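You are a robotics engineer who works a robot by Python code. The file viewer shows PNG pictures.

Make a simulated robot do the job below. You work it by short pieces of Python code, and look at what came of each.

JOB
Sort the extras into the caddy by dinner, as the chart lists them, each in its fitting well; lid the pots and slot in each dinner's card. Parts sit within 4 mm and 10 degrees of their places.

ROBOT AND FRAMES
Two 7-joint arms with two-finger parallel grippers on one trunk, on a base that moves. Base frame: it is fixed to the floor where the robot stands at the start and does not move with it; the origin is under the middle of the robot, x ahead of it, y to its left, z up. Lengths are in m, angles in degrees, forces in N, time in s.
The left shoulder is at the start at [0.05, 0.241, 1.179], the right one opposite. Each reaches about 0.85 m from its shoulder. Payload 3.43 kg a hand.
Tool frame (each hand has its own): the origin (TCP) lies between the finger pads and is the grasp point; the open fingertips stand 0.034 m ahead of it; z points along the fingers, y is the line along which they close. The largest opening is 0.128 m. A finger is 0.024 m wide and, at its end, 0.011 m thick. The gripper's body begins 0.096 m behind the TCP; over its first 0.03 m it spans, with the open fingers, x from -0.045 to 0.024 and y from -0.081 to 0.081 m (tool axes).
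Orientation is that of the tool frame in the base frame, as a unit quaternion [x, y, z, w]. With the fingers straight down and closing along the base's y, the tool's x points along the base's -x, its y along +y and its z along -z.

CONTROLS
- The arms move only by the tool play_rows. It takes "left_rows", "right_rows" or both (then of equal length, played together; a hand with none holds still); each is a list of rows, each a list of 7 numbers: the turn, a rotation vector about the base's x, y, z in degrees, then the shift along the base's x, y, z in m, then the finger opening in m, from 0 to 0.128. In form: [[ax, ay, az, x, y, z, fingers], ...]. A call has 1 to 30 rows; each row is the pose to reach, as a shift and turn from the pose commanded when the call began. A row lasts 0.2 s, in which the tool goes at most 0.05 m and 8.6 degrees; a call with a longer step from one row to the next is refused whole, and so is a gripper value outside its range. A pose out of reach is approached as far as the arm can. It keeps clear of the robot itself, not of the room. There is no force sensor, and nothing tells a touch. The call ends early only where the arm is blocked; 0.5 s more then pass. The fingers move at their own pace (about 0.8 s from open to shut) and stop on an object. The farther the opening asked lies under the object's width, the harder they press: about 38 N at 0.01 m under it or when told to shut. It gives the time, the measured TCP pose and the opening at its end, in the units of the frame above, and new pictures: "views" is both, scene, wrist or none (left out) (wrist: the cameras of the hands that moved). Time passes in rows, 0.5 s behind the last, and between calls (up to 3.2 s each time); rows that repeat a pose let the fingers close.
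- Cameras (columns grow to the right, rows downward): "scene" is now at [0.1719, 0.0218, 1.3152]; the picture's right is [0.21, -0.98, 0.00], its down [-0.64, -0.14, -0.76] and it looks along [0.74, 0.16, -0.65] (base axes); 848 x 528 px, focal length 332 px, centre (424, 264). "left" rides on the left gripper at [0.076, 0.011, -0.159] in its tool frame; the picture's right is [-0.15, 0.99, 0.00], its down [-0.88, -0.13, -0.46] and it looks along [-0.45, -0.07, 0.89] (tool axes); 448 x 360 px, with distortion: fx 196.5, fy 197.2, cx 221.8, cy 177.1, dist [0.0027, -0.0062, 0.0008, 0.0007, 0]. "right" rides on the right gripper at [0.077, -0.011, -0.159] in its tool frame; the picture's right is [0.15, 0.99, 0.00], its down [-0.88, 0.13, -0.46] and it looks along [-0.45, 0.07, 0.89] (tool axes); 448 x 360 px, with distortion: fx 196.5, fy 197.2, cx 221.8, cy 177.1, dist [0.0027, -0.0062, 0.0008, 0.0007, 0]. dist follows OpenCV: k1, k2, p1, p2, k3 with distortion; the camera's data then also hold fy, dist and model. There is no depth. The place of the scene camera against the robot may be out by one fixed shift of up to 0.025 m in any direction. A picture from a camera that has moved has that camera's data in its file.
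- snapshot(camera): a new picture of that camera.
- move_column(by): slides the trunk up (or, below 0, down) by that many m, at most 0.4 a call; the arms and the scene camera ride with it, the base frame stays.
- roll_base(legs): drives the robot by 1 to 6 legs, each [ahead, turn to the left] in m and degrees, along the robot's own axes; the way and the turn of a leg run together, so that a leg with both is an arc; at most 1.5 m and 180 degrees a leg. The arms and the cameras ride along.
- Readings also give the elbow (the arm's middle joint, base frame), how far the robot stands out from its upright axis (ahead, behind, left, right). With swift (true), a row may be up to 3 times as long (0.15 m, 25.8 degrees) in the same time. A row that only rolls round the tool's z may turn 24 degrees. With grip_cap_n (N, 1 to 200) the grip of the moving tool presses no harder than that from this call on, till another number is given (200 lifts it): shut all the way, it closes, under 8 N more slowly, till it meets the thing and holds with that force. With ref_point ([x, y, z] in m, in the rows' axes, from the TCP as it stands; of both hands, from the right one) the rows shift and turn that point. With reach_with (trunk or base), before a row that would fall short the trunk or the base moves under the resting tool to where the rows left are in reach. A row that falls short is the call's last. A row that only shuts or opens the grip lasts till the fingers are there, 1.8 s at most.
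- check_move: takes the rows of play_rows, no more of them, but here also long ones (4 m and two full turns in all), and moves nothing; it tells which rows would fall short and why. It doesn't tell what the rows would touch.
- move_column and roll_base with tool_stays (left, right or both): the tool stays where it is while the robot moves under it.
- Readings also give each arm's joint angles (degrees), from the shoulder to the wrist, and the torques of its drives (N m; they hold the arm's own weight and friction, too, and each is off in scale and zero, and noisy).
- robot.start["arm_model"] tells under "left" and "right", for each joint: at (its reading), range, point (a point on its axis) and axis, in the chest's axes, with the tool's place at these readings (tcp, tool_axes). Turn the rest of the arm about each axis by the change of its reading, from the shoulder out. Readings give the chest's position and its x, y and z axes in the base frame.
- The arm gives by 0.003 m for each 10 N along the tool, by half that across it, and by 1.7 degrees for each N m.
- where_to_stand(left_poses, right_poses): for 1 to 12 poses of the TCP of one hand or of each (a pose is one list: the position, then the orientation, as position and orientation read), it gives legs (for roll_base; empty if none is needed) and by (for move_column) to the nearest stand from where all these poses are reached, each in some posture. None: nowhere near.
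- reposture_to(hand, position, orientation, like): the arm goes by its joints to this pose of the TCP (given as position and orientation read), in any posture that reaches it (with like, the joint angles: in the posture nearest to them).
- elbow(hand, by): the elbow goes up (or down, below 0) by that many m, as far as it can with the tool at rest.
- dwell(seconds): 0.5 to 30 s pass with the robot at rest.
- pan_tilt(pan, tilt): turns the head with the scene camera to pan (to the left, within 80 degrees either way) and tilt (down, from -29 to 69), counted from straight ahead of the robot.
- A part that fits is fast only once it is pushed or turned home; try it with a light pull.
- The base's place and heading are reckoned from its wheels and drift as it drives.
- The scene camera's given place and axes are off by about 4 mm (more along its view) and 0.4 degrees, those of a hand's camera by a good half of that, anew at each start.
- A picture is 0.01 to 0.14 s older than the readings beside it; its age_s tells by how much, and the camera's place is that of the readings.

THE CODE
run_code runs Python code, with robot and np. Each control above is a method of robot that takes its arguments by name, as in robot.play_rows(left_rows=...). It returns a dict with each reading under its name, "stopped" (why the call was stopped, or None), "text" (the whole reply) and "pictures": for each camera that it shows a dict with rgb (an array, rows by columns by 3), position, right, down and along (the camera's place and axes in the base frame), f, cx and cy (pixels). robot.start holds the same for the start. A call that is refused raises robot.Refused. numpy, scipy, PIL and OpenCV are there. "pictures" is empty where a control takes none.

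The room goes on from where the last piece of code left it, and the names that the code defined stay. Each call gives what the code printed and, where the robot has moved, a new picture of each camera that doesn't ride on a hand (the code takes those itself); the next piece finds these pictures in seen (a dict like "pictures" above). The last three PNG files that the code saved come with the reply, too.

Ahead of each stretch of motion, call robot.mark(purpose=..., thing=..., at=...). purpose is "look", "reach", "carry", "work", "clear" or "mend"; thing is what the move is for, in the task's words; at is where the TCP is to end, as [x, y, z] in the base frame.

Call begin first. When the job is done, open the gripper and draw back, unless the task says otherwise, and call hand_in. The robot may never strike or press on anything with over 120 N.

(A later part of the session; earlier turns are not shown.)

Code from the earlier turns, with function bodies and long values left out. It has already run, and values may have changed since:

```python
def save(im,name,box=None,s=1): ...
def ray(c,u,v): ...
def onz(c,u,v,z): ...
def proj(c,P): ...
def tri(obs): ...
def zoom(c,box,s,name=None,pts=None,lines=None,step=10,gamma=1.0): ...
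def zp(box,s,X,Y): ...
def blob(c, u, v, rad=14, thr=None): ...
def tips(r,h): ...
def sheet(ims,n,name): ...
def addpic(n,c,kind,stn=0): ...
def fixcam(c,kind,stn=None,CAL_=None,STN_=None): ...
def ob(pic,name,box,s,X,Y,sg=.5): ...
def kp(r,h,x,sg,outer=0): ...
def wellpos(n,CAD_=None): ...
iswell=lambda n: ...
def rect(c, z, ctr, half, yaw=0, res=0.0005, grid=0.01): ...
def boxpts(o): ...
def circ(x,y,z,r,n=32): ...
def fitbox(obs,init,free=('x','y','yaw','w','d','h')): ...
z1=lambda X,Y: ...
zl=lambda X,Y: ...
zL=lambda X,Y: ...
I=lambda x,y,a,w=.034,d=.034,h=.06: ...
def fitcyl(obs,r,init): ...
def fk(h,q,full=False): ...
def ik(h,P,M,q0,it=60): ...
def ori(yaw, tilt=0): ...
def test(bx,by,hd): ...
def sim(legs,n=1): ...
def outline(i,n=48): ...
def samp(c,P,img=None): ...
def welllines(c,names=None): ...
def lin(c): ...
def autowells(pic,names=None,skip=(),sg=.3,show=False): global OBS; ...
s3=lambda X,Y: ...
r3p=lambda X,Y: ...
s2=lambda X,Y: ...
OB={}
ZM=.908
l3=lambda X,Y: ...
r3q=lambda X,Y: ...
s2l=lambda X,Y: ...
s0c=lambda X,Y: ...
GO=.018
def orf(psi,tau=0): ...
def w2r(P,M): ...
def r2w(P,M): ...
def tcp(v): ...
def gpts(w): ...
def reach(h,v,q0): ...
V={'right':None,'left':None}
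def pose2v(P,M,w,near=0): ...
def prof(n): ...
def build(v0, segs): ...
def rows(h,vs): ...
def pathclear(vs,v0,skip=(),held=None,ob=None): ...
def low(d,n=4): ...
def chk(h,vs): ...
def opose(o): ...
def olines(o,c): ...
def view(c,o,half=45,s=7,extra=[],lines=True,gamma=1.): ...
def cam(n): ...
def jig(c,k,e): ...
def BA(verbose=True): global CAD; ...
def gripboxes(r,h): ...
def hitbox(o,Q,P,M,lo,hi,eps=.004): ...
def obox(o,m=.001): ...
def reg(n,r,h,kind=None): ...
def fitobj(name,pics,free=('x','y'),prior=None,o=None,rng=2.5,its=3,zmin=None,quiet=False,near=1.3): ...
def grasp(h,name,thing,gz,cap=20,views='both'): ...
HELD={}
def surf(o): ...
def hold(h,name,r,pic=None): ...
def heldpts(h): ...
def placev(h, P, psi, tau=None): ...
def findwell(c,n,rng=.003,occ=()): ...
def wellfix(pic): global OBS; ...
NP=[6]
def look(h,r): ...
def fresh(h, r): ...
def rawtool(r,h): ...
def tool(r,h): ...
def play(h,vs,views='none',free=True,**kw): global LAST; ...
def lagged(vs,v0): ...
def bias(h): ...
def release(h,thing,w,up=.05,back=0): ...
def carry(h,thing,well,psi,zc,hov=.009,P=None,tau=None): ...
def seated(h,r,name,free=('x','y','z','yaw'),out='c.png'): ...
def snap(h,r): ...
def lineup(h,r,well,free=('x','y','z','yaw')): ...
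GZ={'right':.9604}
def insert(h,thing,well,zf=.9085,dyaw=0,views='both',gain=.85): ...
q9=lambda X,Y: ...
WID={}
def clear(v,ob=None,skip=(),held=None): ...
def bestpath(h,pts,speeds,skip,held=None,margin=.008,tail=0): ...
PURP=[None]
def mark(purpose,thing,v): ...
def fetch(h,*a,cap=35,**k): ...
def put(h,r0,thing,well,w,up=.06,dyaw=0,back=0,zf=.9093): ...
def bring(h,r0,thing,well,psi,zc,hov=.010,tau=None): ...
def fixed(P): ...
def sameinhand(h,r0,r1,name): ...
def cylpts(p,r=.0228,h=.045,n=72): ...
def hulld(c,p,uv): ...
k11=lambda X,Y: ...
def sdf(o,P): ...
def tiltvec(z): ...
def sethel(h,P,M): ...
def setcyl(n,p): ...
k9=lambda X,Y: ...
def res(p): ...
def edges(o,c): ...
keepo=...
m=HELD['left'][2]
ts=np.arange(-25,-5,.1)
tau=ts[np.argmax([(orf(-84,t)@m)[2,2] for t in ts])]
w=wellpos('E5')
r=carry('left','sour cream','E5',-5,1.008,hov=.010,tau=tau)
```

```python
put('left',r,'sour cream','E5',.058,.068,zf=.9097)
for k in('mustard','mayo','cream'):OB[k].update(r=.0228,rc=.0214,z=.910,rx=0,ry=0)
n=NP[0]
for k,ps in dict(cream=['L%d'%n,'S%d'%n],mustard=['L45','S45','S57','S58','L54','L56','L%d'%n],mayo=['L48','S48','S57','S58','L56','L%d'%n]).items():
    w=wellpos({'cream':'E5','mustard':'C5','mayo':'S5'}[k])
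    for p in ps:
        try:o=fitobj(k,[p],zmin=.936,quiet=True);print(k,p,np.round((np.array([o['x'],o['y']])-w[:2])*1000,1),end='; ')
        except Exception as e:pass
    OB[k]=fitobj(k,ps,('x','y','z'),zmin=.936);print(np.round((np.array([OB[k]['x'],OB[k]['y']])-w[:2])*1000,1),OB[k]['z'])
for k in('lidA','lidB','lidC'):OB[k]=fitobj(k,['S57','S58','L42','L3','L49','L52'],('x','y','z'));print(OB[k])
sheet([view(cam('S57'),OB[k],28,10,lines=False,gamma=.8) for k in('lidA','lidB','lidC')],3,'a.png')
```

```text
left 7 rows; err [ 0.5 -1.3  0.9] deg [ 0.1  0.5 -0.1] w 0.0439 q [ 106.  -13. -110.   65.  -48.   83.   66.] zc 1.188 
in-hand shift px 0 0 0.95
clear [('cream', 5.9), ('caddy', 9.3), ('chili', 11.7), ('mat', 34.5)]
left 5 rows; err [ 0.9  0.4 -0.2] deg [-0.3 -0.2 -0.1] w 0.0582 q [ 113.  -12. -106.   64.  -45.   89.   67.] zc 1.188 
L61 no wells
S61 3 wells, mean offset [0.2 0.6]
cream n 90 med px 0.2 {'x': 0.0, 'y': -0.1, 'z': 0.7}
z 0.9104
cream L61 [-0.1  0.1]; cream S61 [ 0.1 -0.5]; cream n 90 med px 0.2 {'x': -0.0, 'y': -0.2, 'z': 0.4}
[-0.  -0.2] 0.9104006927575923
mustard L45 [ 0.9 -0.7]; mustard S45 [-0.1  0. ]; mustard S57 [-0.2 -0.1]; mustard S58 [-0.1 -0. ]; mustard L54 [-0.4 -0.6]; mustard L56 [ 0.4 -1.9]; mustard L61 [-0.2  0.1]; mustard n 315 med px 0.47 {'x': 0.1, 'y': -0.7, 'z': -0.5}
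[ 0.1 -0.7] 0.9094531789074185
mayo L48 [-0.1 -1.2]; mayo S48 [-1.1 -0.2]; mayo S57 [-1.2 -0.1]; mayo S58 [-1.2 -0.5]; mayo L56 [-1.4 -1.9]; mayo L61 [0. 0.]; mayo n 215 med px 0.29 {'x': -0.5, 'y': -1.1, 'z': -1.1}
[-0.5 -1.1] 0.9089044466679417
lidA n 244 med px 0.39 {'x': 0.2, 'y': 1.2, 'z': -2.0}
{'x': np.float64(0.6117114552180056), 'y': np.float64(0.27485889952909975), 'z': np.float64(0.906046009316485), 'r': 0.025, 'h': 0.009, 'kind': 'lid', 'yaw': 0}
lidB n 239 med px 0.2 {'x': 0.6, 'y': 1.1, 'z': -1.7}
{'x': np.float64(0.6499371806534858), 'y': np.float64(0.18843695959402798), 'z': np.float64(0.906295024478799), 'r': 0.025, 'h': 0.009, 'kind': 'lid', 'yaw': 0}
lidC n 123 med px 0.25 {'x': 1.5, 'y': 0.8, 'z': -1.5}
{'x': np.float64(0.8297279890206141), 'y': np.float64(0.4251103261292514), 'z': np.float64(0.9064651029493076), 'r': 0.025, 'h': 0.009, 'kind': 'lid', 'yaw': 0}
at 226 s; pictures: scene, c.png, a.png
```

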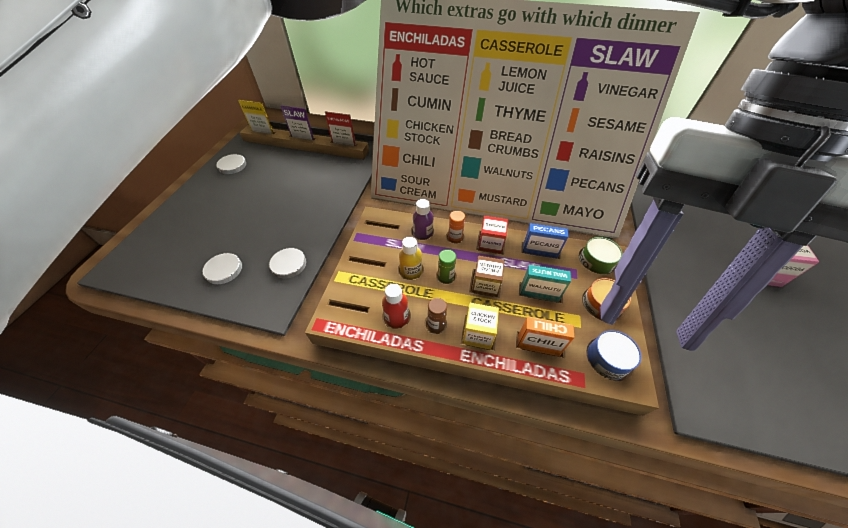

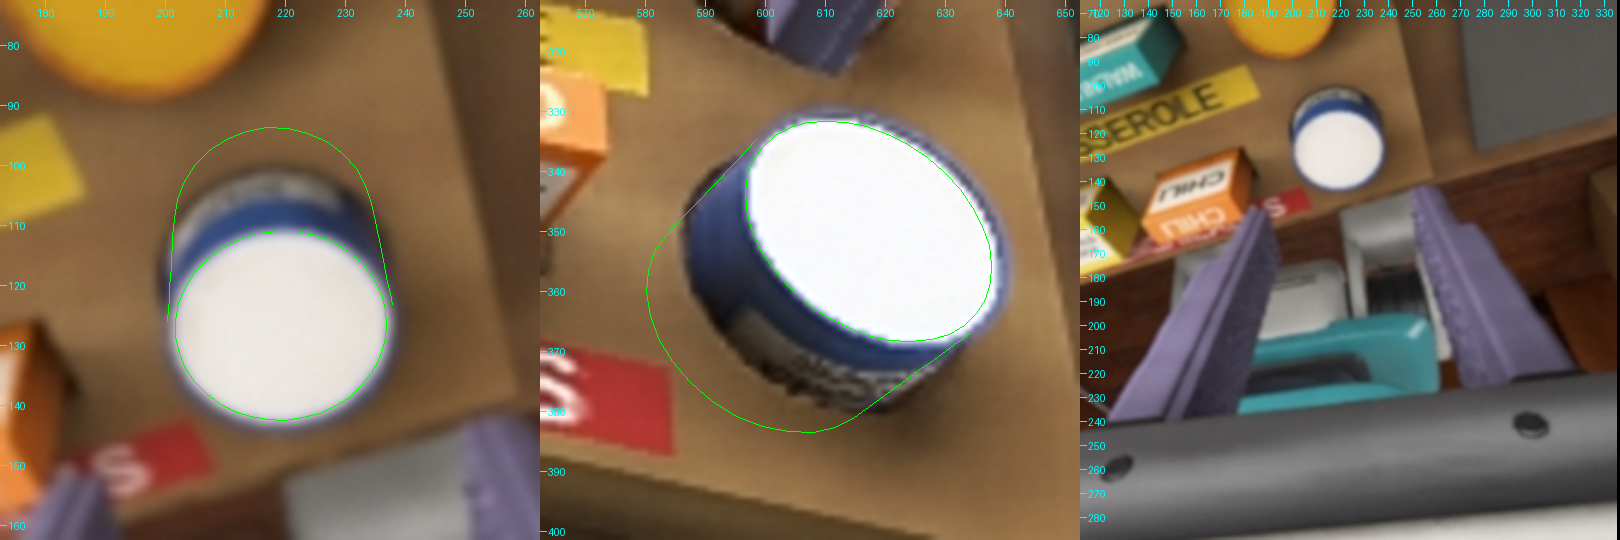

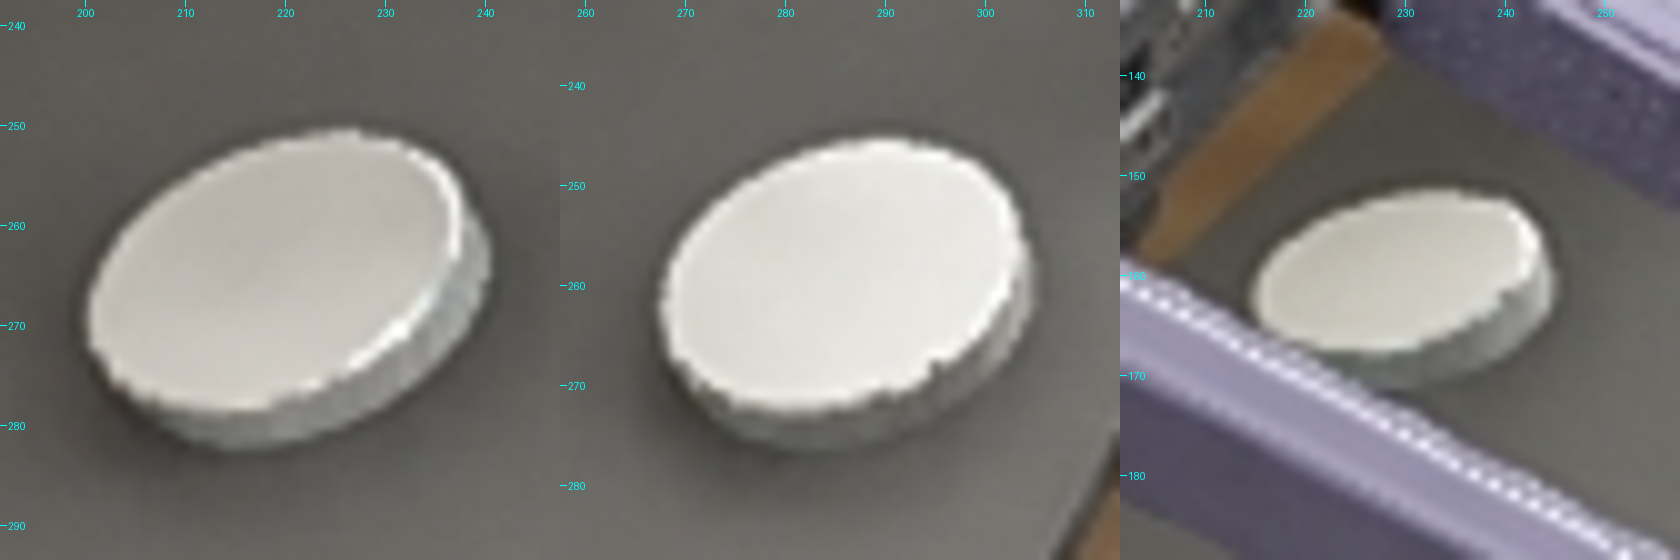

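```python
ZM=.9063
for k in('lidA','lidB','lidC'):OB[k]['z']=ZM
for k in('mustard','mayo','cream'):OB[k]['z']=.910
def fetch2(h,name,thing,G,psi,tau,w,zt=1.025,cap=38,slow=.02,mn=.003):
    o=OB[name];v=np.array([*G,psi,tau,w]);v[:3]-=bias(h);p=v.copy();p[2]=max(zt,V[h][2]);e=v.copy();e[2]+=.008
    vs,cl=bestpath(h,[p,e],[.042,slow],[],margin=.014,tail=4);vs=np.vstack([vs,e+(v-e)*.6,v]);cl=pathclear(vs,V[h]);print('clear',low(cl),len(vs))
    assert min(x for k,x in cl.items() if k!='mat')>mn and cl['mat']>.0003
    c=v.copy();c[5]=0;vs=np.vstack([vs,v,c]);t=chk(h,vs);assert 'every row' in t,t
    mark('reach',thing,v);r=play(h,vs,'both',grip_cap_n=cap);a,b=look(h,r);GZ[h]=V[h][2];WID['w']=r[h+'_width']+.001
    P,M=r2w(*tool(r,h));y=M[:,1]*[1,1,0];y/=np.linalg.norm(y);Gp=P+GO*M[:,2];d=((Gp-[o['x'],o['y'],0])@y)*y;o['x']+=d[0];o['y']+=d[1]
    OB[name]=fitobj(name,[a],('x','y'),prior={'x':.002,'y':.002});hold(h,name,r,a)
    print('pushed',np.round(d[:2]*1000,1),'foot in tool',HELD[h][1])
    sheet([view(cam(p),OB[name],45,7) for p in(a,b)],2,'b.png');return r
def overpot(r0,pot,psi):
    n=HELD['left'][0];o=OB[pot];r=carry('left','lid',None,psi,1.006,hov=.008,P=[o['x'],o['y'],o['z']+o['h']]);assert r['left_width']>.045,'lid lost'
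    a,b=look('left',r);pr={'x':.002,'y':.002,'z':.002,'rx':.02,'ry':.02}
    for p in(a,b):fitobj(n,[p],('x','y'),prior=pr)
    OB[n]=fitobj(n,[a,b],('x','y','z','rx','ry'),prior=pr,its=4);l=OB[n]
    print('lid - pot mm',np.round([(l['x']-o['x'])*1000,(l['y']-o['y'])*1000,(l['z']-o['z']-o['h'])*1000],1),'tilt',np.round(np.degrees([l['rx'],l['ry']]),1))
    sheet([view(cam(p),l,45,7,extra=olines(o,cam(p))) for p in(a,b)]+[view(cam(b),l,45,7,lines=False)],3,'a.png');return r
print(bias('left'));o=OB['lidB']
r=fetch2('left','lidB','lid',[o['x'],o['y'],.9238],-25,0,.074)
r=overpot(r,'mayo',-35)
```

```text
[-0.0002 -0.     -0.    ]
clear [('mat', 1.5), ('lidB', 11.9), ('lemon', 20.4), ('hot', 20.8)] 17
left 19 rows; err [ 0.1 -0.8  0.1] deg [-0.1  0.1  0.2] w 0.0498 q [ 119.   72. -125.  122.  -86.   80.   24.] zc 1.1847 
L62 2 wells, mean offset [0.6 1.2]
S62 3 wells, mean offset [0.1 0.9]
lidB n 40 med px 0.39 {'x': -1.2, 'y': 0.6}
pushed [-0.1 -0.2] foot in tool [-0.0017 -0.0009  0.036 ]
clear [('mat', 1.0), ('mayo', 9.4), ('lemon', 15.3), ('pecans', 17.8)] 16
left 16 rows; err [ 0.3 -0.2  0.7] deg [-0.1 -0.1  0.2] w 0.0498 q [ 104.  -14. -107.   47.  -66.   84.   26.] zc 1.1877 
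L63 no wells
S63 3 wells, mean offset [0.2 0.4]
lidB n 41 med px 0.45 {'x': 0.2, 'y': 0.5}
lidB n 35 med px 0.36 {'x': 1.9, 'y': -1.1}
lidB n 76 med px 0.27 {'x': 0.2, 'y': 0.3, 'z': 0.6, 'rx': 1.6, 'ry': 2.5}
lid - pot mm [0.4 0.3 8.8] tilt [1.6 2.4]
at 235 s; pictures: scene, b.png, a.png
```

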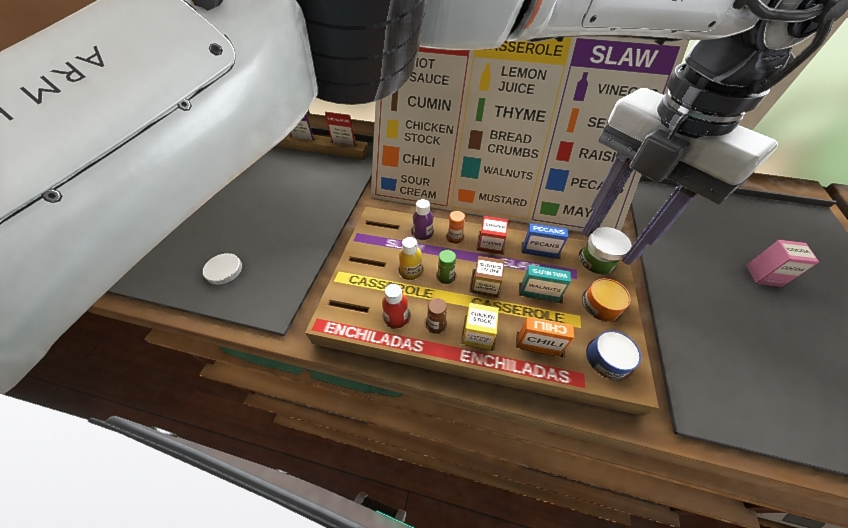

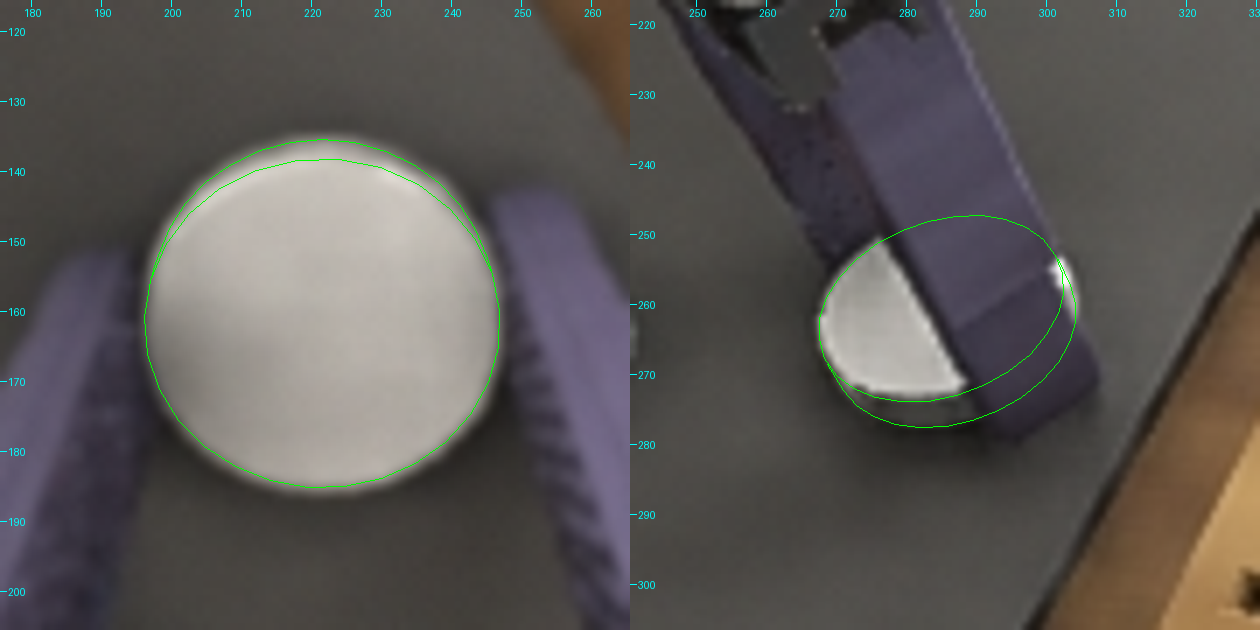

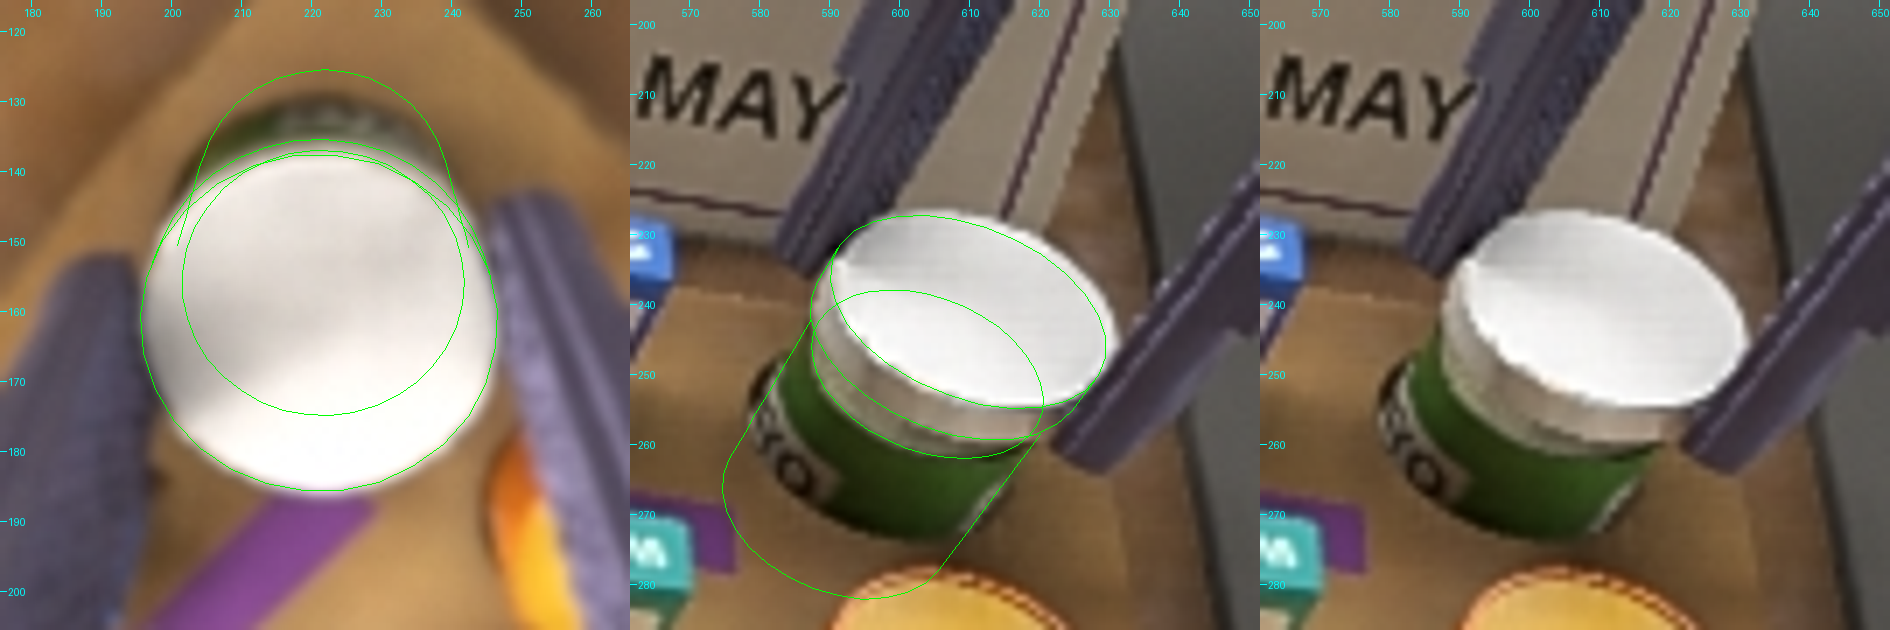

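```python
for k in('lidA','lidB','lidC'):OB[k].update(r=.0255,h=.0095)
def lidoff(n,pot,pics):
    sethel('left',*r2w(*tool(r,'left')));pr={'x':.002,'y':.002,'z':.002}
    OB[n]=fitobj(n,pics,('x','y','z'),prior=pr,its=4);l=OB[n];o=OB[pot]
    d=np.array([l['x']-o['x'],l['y']-o['y'],l['z']-o['z']-o['h']]);print('lid - pot mm',np.round(d*1000,1));return d
pics=['L%d'%NP[0],'S%d'%NP[0]];d=lidoff('lidB','mayo',pics)
print(fitobj('mayo',pics[1:],zmin=.936)['x'])
vH=V['left'].copy();a=vH.copy();a[:2]-=.8*d[:2];a[2]-=.001;b=a.copy();b[2]=vH[2]-d[2]-.007
def lidshow(r,n,pot,out='a.png'):
    sethel('left',*r2w(*tool(r,'left')));a,b=look('left',r);l=OB[n]
    print('lid bottom - pot top mm',round((l['z']-OB[pot]['z']-OB[pot]['h'])*1000,1),'torques',r['left_joint torques'])
    return [view(cam(a),l,40,7),view(cam(b),l,40,7),view(cam(b),l,40,7,lines=False)]
mark('carry','lid',b);r=play('left',np.vstack([a,build(a,[(b,.005,0)])]),'both',free=False);sheet(lidshow(r,'lidB','mayo'),3,'a.png')
```

```text
lidB n 74 med px 0.39 {'x': 0.4, 'y': -0.5, 'z': 0.9}
lid - pot mm [ 0.6 -0.6  9.1]
mayo n 10 med px 0.23 {'x': 0.0, 'y': -0.2}
0.7755674129840213
left 7 rows; err [ 0.8 -0.   0.7] deg [-0.1 -0.2  0.2] w 0.0498 q [ 103.  -14. -108.   48.  -67.   83.   26.] zc 1.1877 OFF
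L64 no wells
S64 3 wells, mean offset [0.2 0.3]
lid bottom - pot top mm -7.4 torques [13.26, 1.15, 4.14, -2.16, -0.12, -0.13, -0.02]
at 236 s; pictures: scene, a.png
```

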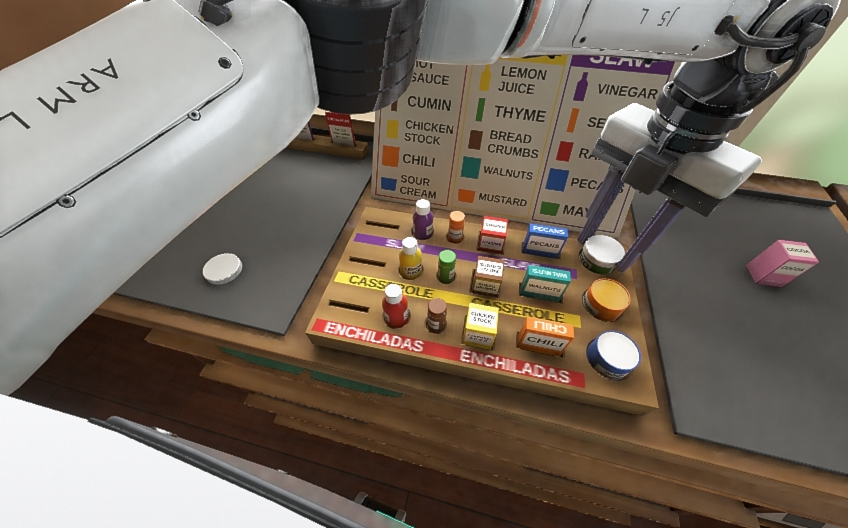

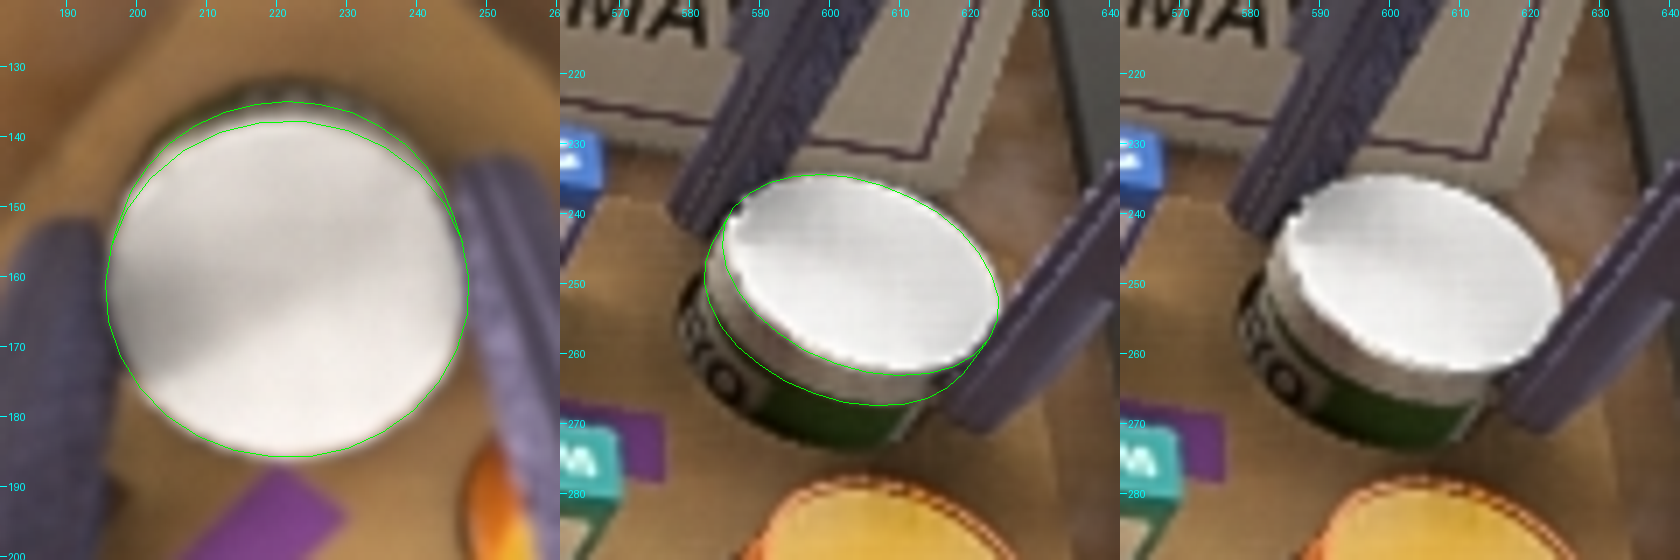

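```python
vS=V['left'].copy();p=vS.copy();p[2]-=.008;rS=r
mark('work','lid',vS);r=play('left',np.vstack([build(vS,[(p,.003,0)]),p]),'both',free=False);ims=lidshow(r,'lidB','mayo');sheet(ims,3,'a.png');print(r['text'])
```

```text
left 5 rows; err [0.7 0.1 9. ] deg [-0.3 -0.3  0.2] w 0.0498 q [ 103.  -14. -108.   48.  -67.   83.   26.] zc 1.1882 OFF
L65 no wells
S65 3 wells, mean offset [0.2 0.5]
lid bottom - pot top mm -7.1 torques [5.39, -0.39, 0.68, -0.04, -0.29, -0.58, 0.0]
clock: 237.4
left_position: [0.7755, -0.2439, 0.9838]
left_orientation: [0.954, -0.3, 0.004, 0.0]
left_width: 0.0498
left_joint angles: [102.8, -13.8, -108.1, 48.4, -66.7, 82.8, 26.0]
left_joint torques: [5.39, -0.39, 0.68, -0.04, -0.29, -0.58, 0.0]
left_elbow: [0.6135, 0.006, 1.2491]
right_position: [0.6762, -0.5073, 1.1055]
right_orientation: [0.802, 0.557, 0.178, -0.124]
right_width: 0.059
right_joint angles: [114.5, 79.6, -94.2, 99.4, -62.9, 92.4, -47.2]
right_joint torques: [7.42, -4.52, 6.85, -1.2, 0.5, -0.24, 0.01]
right_elbow: [0.3706, -0.6737, 1.2212]
left joints allow a turn about the tool's z of: [200.0, -140.0]
trunk travel left (down, up): [-0.359, 0.042]
robot x, y, heading: [0.2663, -0.1244, -2.0]
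stands out: [0.592, 0.28, 0.303, 0.599]
chest position: [0.2672, -0.1266, 1.1882]
chest axes: [[0.9993, -0.0364, 0.0017], [0.0364, 0.9993, -0.0004], [-0.0017, 0.0005, 1.0]]
head pan, tilt: [19.9, 52.1]
at 237 s; pictures: scene, a.png
```

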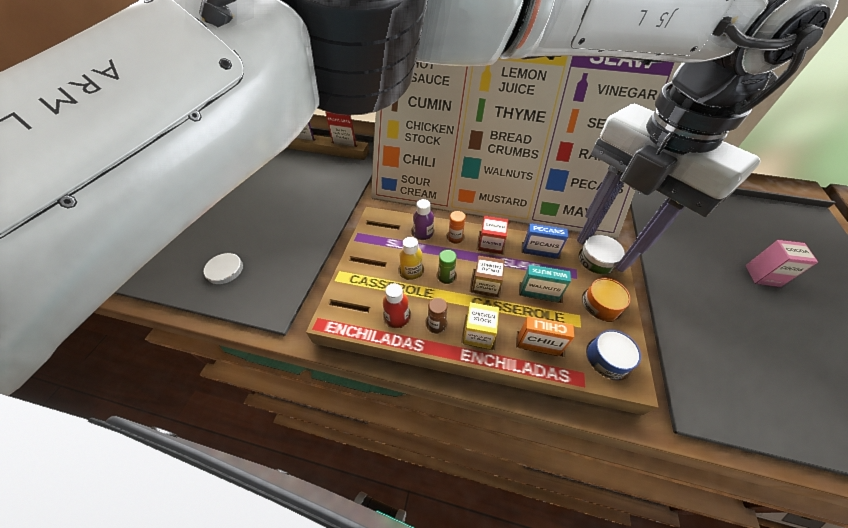

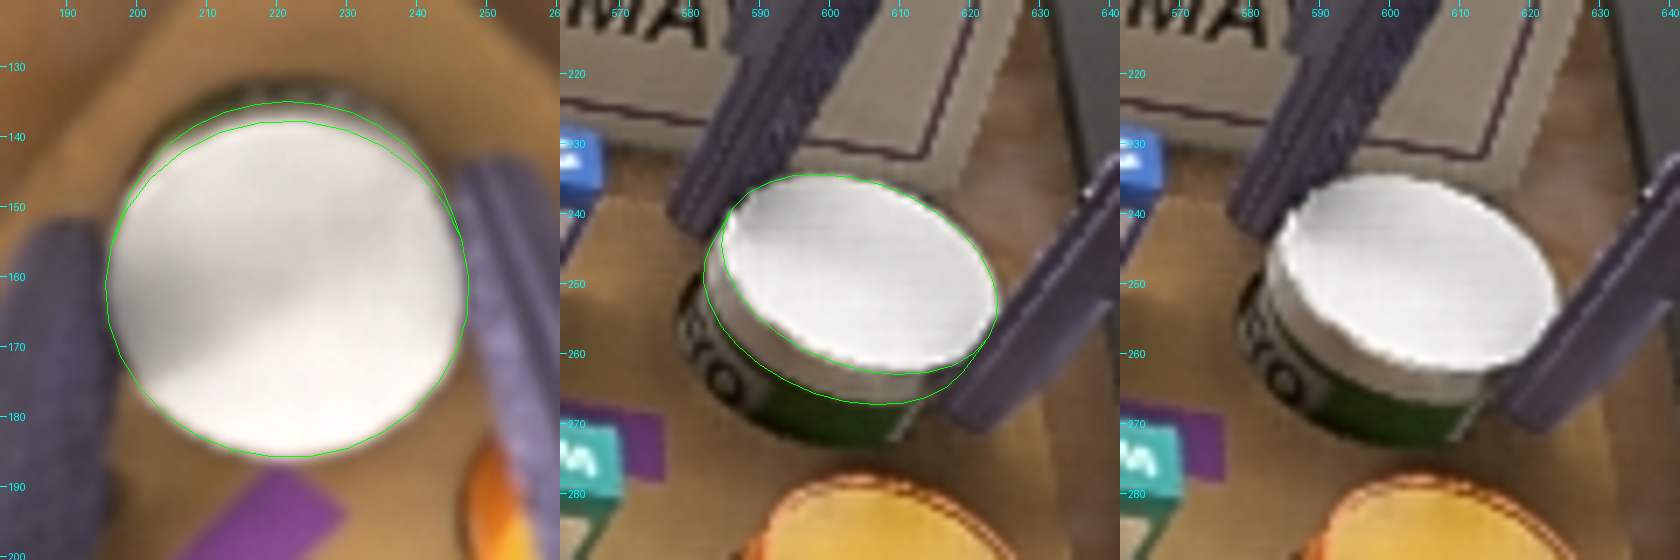

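```python
u=vS.copy();u[2]+=.007;mark('work','lid',u);r=play('left',build(V['left'],[(u,.006,0)]),'both',free=False);ims=lidshow(r,'lidB','mayo')
c=cam('S%d'%NP[0]);cs=cam('S64');bx=(565,215,640,290)
sheet([zoom(cs,bx,8,gamma=.6),zoom(c,bx,8,gamma=.6),zoom(cam('L64'),(185,115,260,190),8,gamma=.6),zoom(cam('L%d'%NP[0]),(185,115,260,190),8,gamma=.6)],2,'a.png')
```

```text
left 4 rows; err [-0.4 -0.1 -1.7] deg [ 0.  -0.1  0.1] w 0.0498 q [ 103.  -14. -108.   49.  -66.   83.   26.] zc 1.1884 OFF
L66 no wells
S66 3 wells, mean offset [0.3 0.4]
lid bottom - pot top mm -2.8 torques [14.09, 1.87, 4.73, -2.41, -0.04, -0.01, -0.03]
at 239 s; pictures: scene, a.png
```

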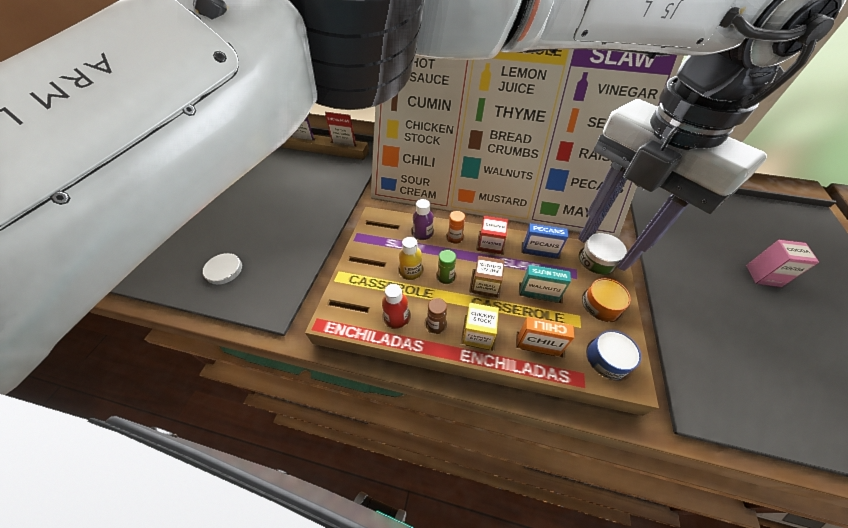

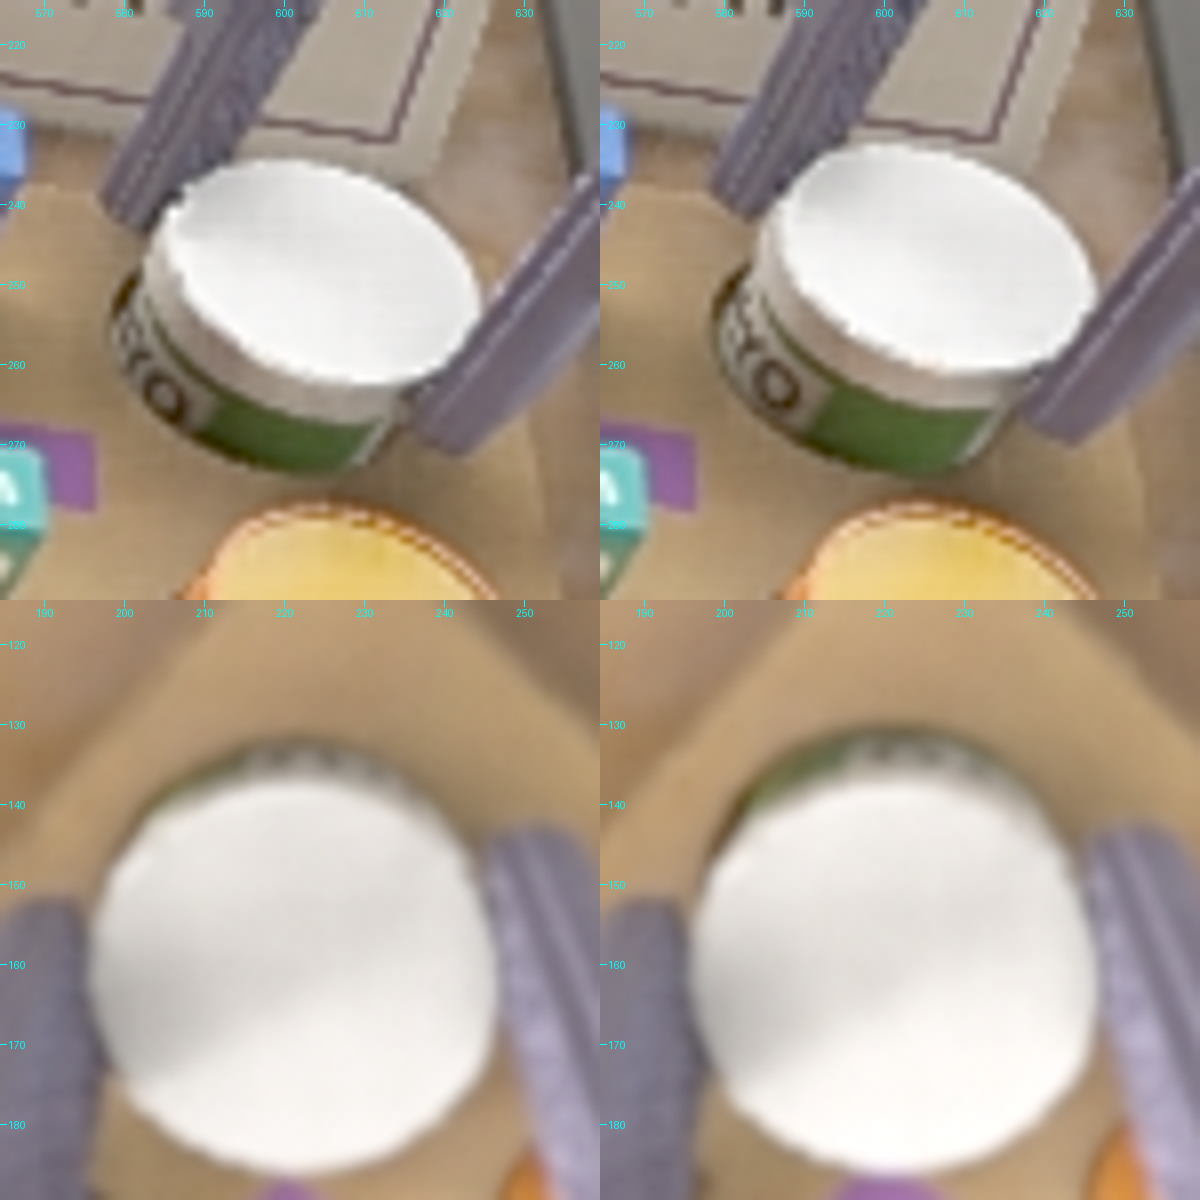

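```python
def lidoffhand(vS,pot,up=.07):
    n=HELD['left'][0];d=vS.copy();d[2]-=.0005
    o=OB[pot];OB[n].update(x=o['x'],y=o['y'],z=o['z']+o['h']-.0073,rx=0,ry=0);HELD.pop('left')
    a=d.copy();a[5]=.063;b=a.copy();b[2]+=up
    rise=build(a,[(b,.025,0)]);cl=pathclear(rise,a);print('clear',low(cl));assert min(cl.values())>.003
    vs=np.vstack([build(V['left'],[(d,.005,0)]),d,a,rise]);mark('clear','lid',b);r=play('left',vs,'both');a_,b_=look('left',r)
    l=fitobj(n,[a_,b_],('x','y','z'),prior={'x':.002,'y':.002,'z':.003});print('lid top',round(l['z']+l['h'],4))
    sheet([view(cam(p),OB[n],40,7) for p in(a_,b_)]+[view(cam(b_),OB[n],40,7,lines=False)],3,'c.png');return r
def overpot(pot,psi):
    global r
    n=HELD['left'][0];o=OB[pot];r=carry('left','lid',None,psi,1.006,hov=.008,P=[o['x'],o['y'],o['z']+o['h']]);assert r['left_width']>.045,'lid lost'
    a,b=look('left',r)
    for p in(a,b):fitobj(n,[p],('x','y'),prior={'x':.002,'y':.002})
    d=lidoff(n,pot,[a,b]);l=OB[n]
    sheet([view(cam(p),l,45,7,extra=olines(o,cam(p))) for p in(a,b)]+[view(cam(b),l,45,7,lines=False)],3,'a.png');return d
lidoffhand(vS,'mayo');o=OB['lidA']
r=fetch2('left','lidA','lid',[o['x']-.0008,o['y'],.9238],-25,0,.074)
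d=overpot('mustard',-38)
```

```text
clear [('lidB', 5.3), ('mayo', 8.0), ('caddy', 17.3), ('pecans', 19.1)]
left 9 rows; err [ 1.  -0.3  0.4] deg [-0.1 -0.2  0.1] w 0.0628 q [ 109.  -15. -104.   44.  -64.   90.   24.] zc 1.1885 
L67 no wells
S67 3 wells, mean offset [0.3 0.3]
lidB n 33 med px 0.22 {'x': -0.7, 'y': 0.7, 'z': 0.5}
lid top 0.9577
clear [('mat', 1.5), ('lidA', 11.3), ('vinegar', 29.1), ('lemon', 29.9)] 20
left 22 rows; err [0.5 0.  0.5] deg [-0.1  0.   0.2] w 0.0496 q [ 118.   92. -119.  123.  -92.   89.    8.] zc 1.1885 
L68 no wells
S68 3 wells, mean offset [0.2 0.3]
lidA n 40 med px 0.43 {'x': 0.3, 'y': 1.1}
pushed [-0.1 -0.2] foot in tool [ 0.0004 -0.0011  0.0357]
clear [('mat', 1.3), ('mustard', 9.4), ('lemon', 17.2), ('walnuts', 17.3)] 18
left 18 rows; err [-0.9 -1.5 -1.2] deg [-0.2  0.1 -0. ] w 0.0496 q [ 107.   -8. -104.   70.  -68.   81.   39.] zc 1.188 
L69 no wells
S69 3 wells, mean offset [0.1 0.6]
lidA n 39 med px 0.41 {'x': 0.3, 'y': 0.5}
lidA n 34 med px 0.38 {'x': -1.1, 'y': -0.9}
lidA n 76 med px 0.45 {'x': -0.4, 'y': -0.3, 'z': -0.3}
lid - pot mm [-0.7 -0.9  7.3]
at 251 s; pictures: scene, c.png, b.png, a.png
```

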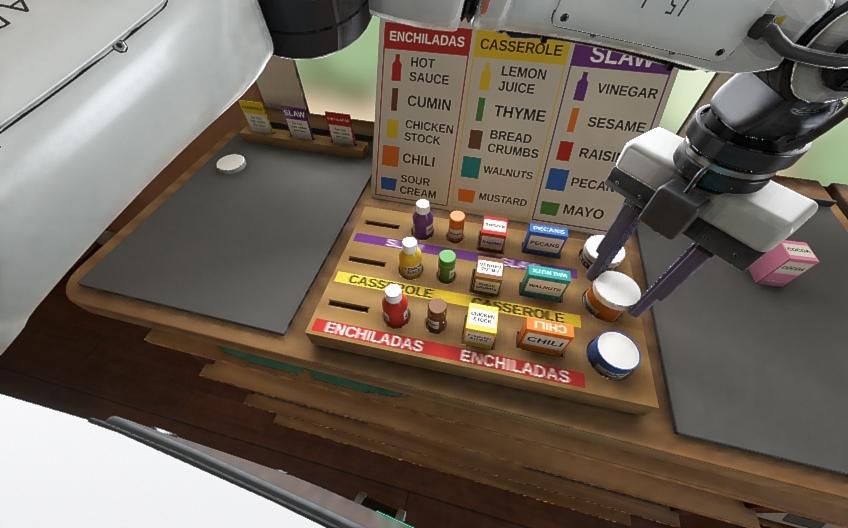

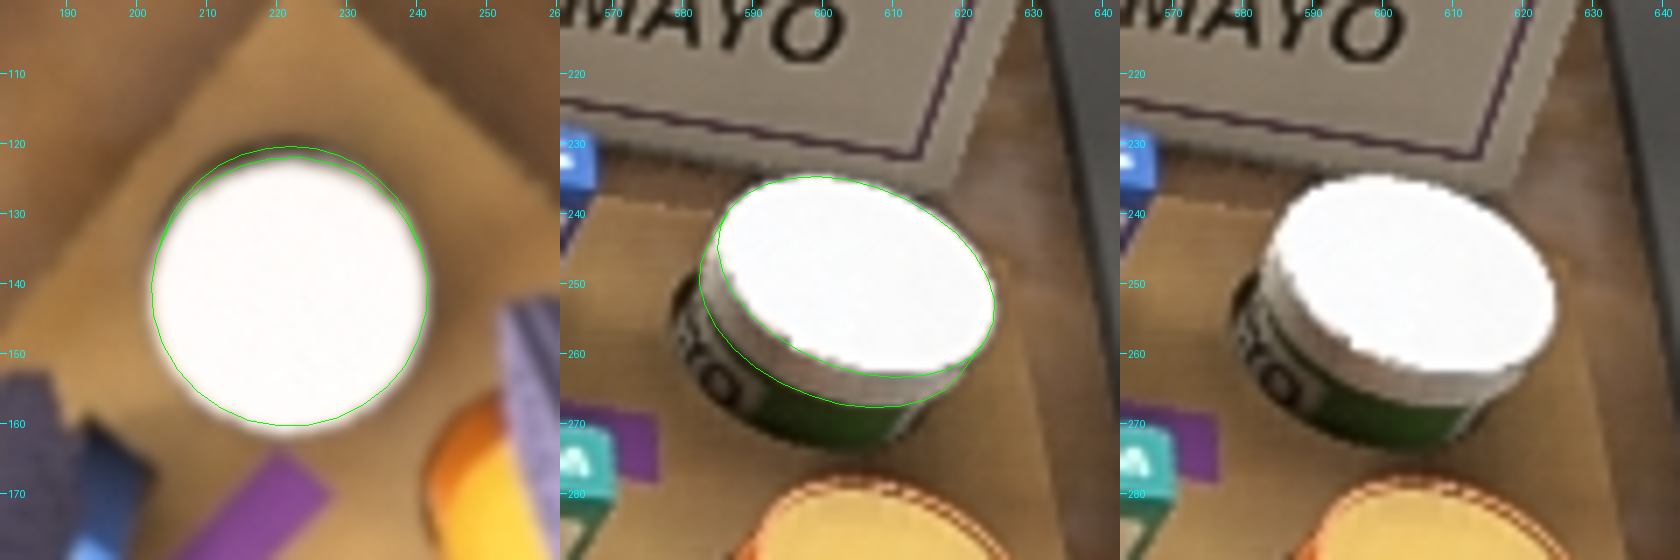

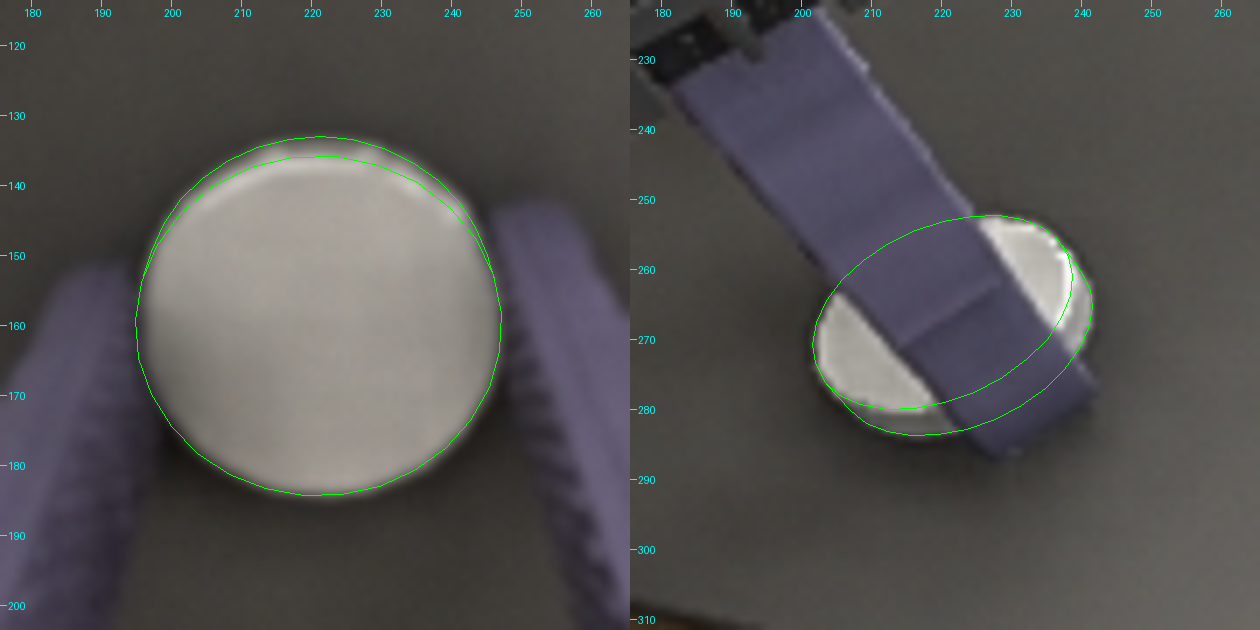

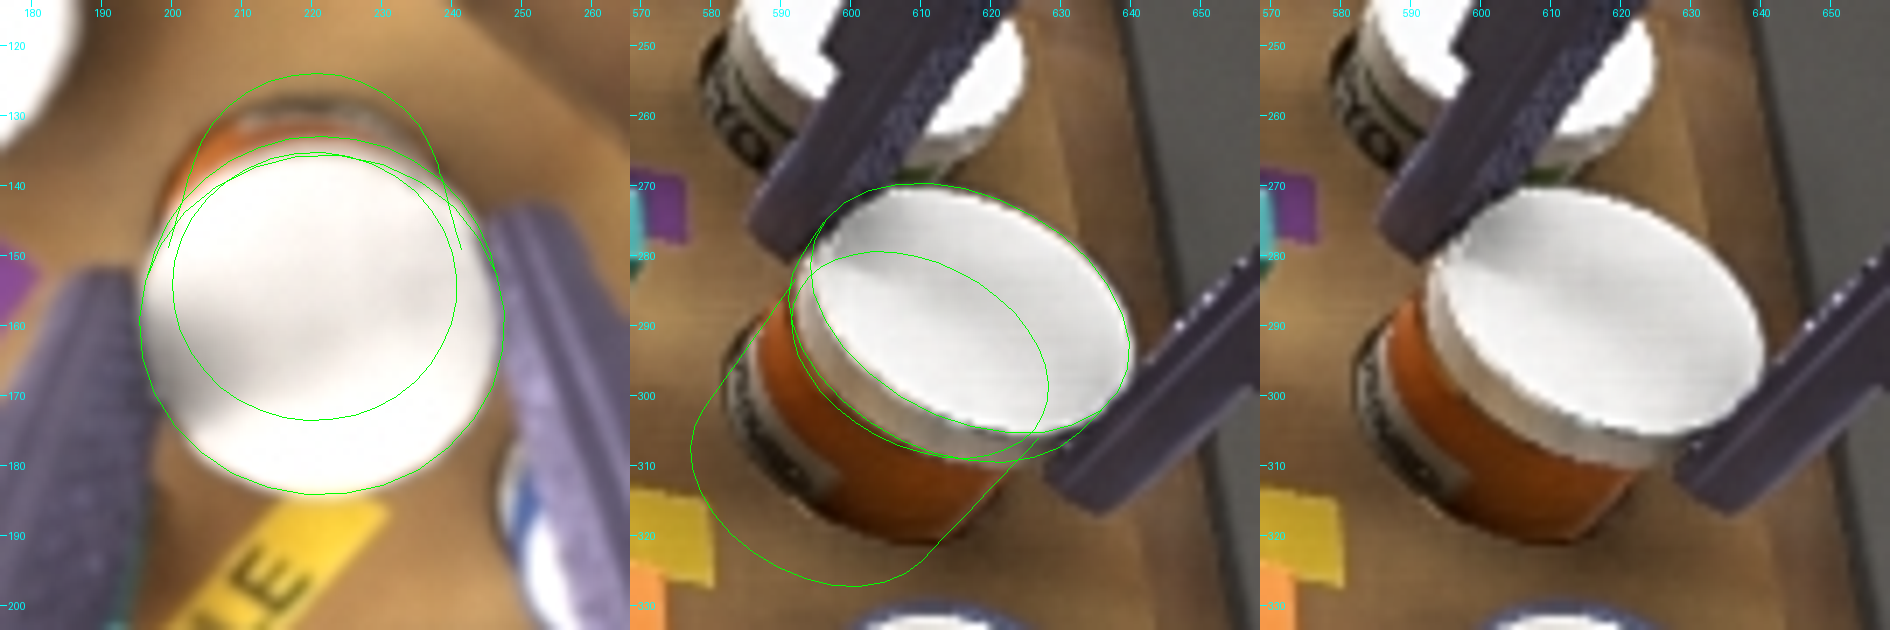

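```python
ZSET=vS[2]
def lidon(pot,d):
    global r
    n=HELD['left'][0];a=V['left'].copy();a[:2]-=d[:2];a[2]-=.001;b=a.copy();b[2]=ZSET
    mark('carry','lid',b);r=play('left',np.vstack([a,build(a,[(b,.005,0)])]),'both',free=False);lidshow(r,n,pot);n1=NP[0];t0=r['left_joint torques'][0]
    assert OB[n]['z']-OB[pot]['z']-OB[pot]['h']<-.0055,'lid did not slide on'
    p=b.copy();p[2]-=.008;u=b.copy();u[2]+=.007
    mark('work','lid',u);r=play('left',np.vstack([build(b,[(p,.003,0)]),p,p,p,build(p,[(u,.006,0)])]),'both',free=False);lidshow(r,n,pot)
    o=OB[pot];uu,vv=proj(cam('S%d'%n1),[o['x'],o['y'],.95])[0].astype(int);bx=(uu-37,vv-37,uu+38,vv+38)
    sheet([zoom(cam('S%d'%k),bx,8,gamma=.6) for k in(n1,NP[0])]+[zoom(cam('L%d'%k),(185,115,260,190),8,gamma=.6) for k in(n1,NP[0])],2,'a.png');return b
vS=lidon('mustard',np.array([-.0009,-.001]))
```

```text
left 6 rows; err [-0.6 -0.4  1.5] deg [-0.2 -0.  -0.1] w 0.0496 q [ 107.   -8. -106.   71.  -68.   78.   39.] zc 1.1888 OFF
L70 no wells
S70 3 wells, mean offset [0.2 0.3]
lid bottom - pot top mm -6.2 torques [11.97, 1.69, 4.66, -1.85, -0.24, 0.1, -0.03]
left 11 rows; err [-0.4 -0.1 -0.6] deg [-0.   0.2 -0.1] w 0.0496 q [ 107.   -9. -106.   71.  -67.   79.   39.] zc 1.1886 OFF
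L71 no wells
S71 3 wells, mean offset [0.2 0.5]
lid bottom - pot top mm -1.3 torques [12.97, 2.44, 5.82, -2.31, -0.03, 0.0, -0.02]
at 255 s; pictures: scene, a.png
```

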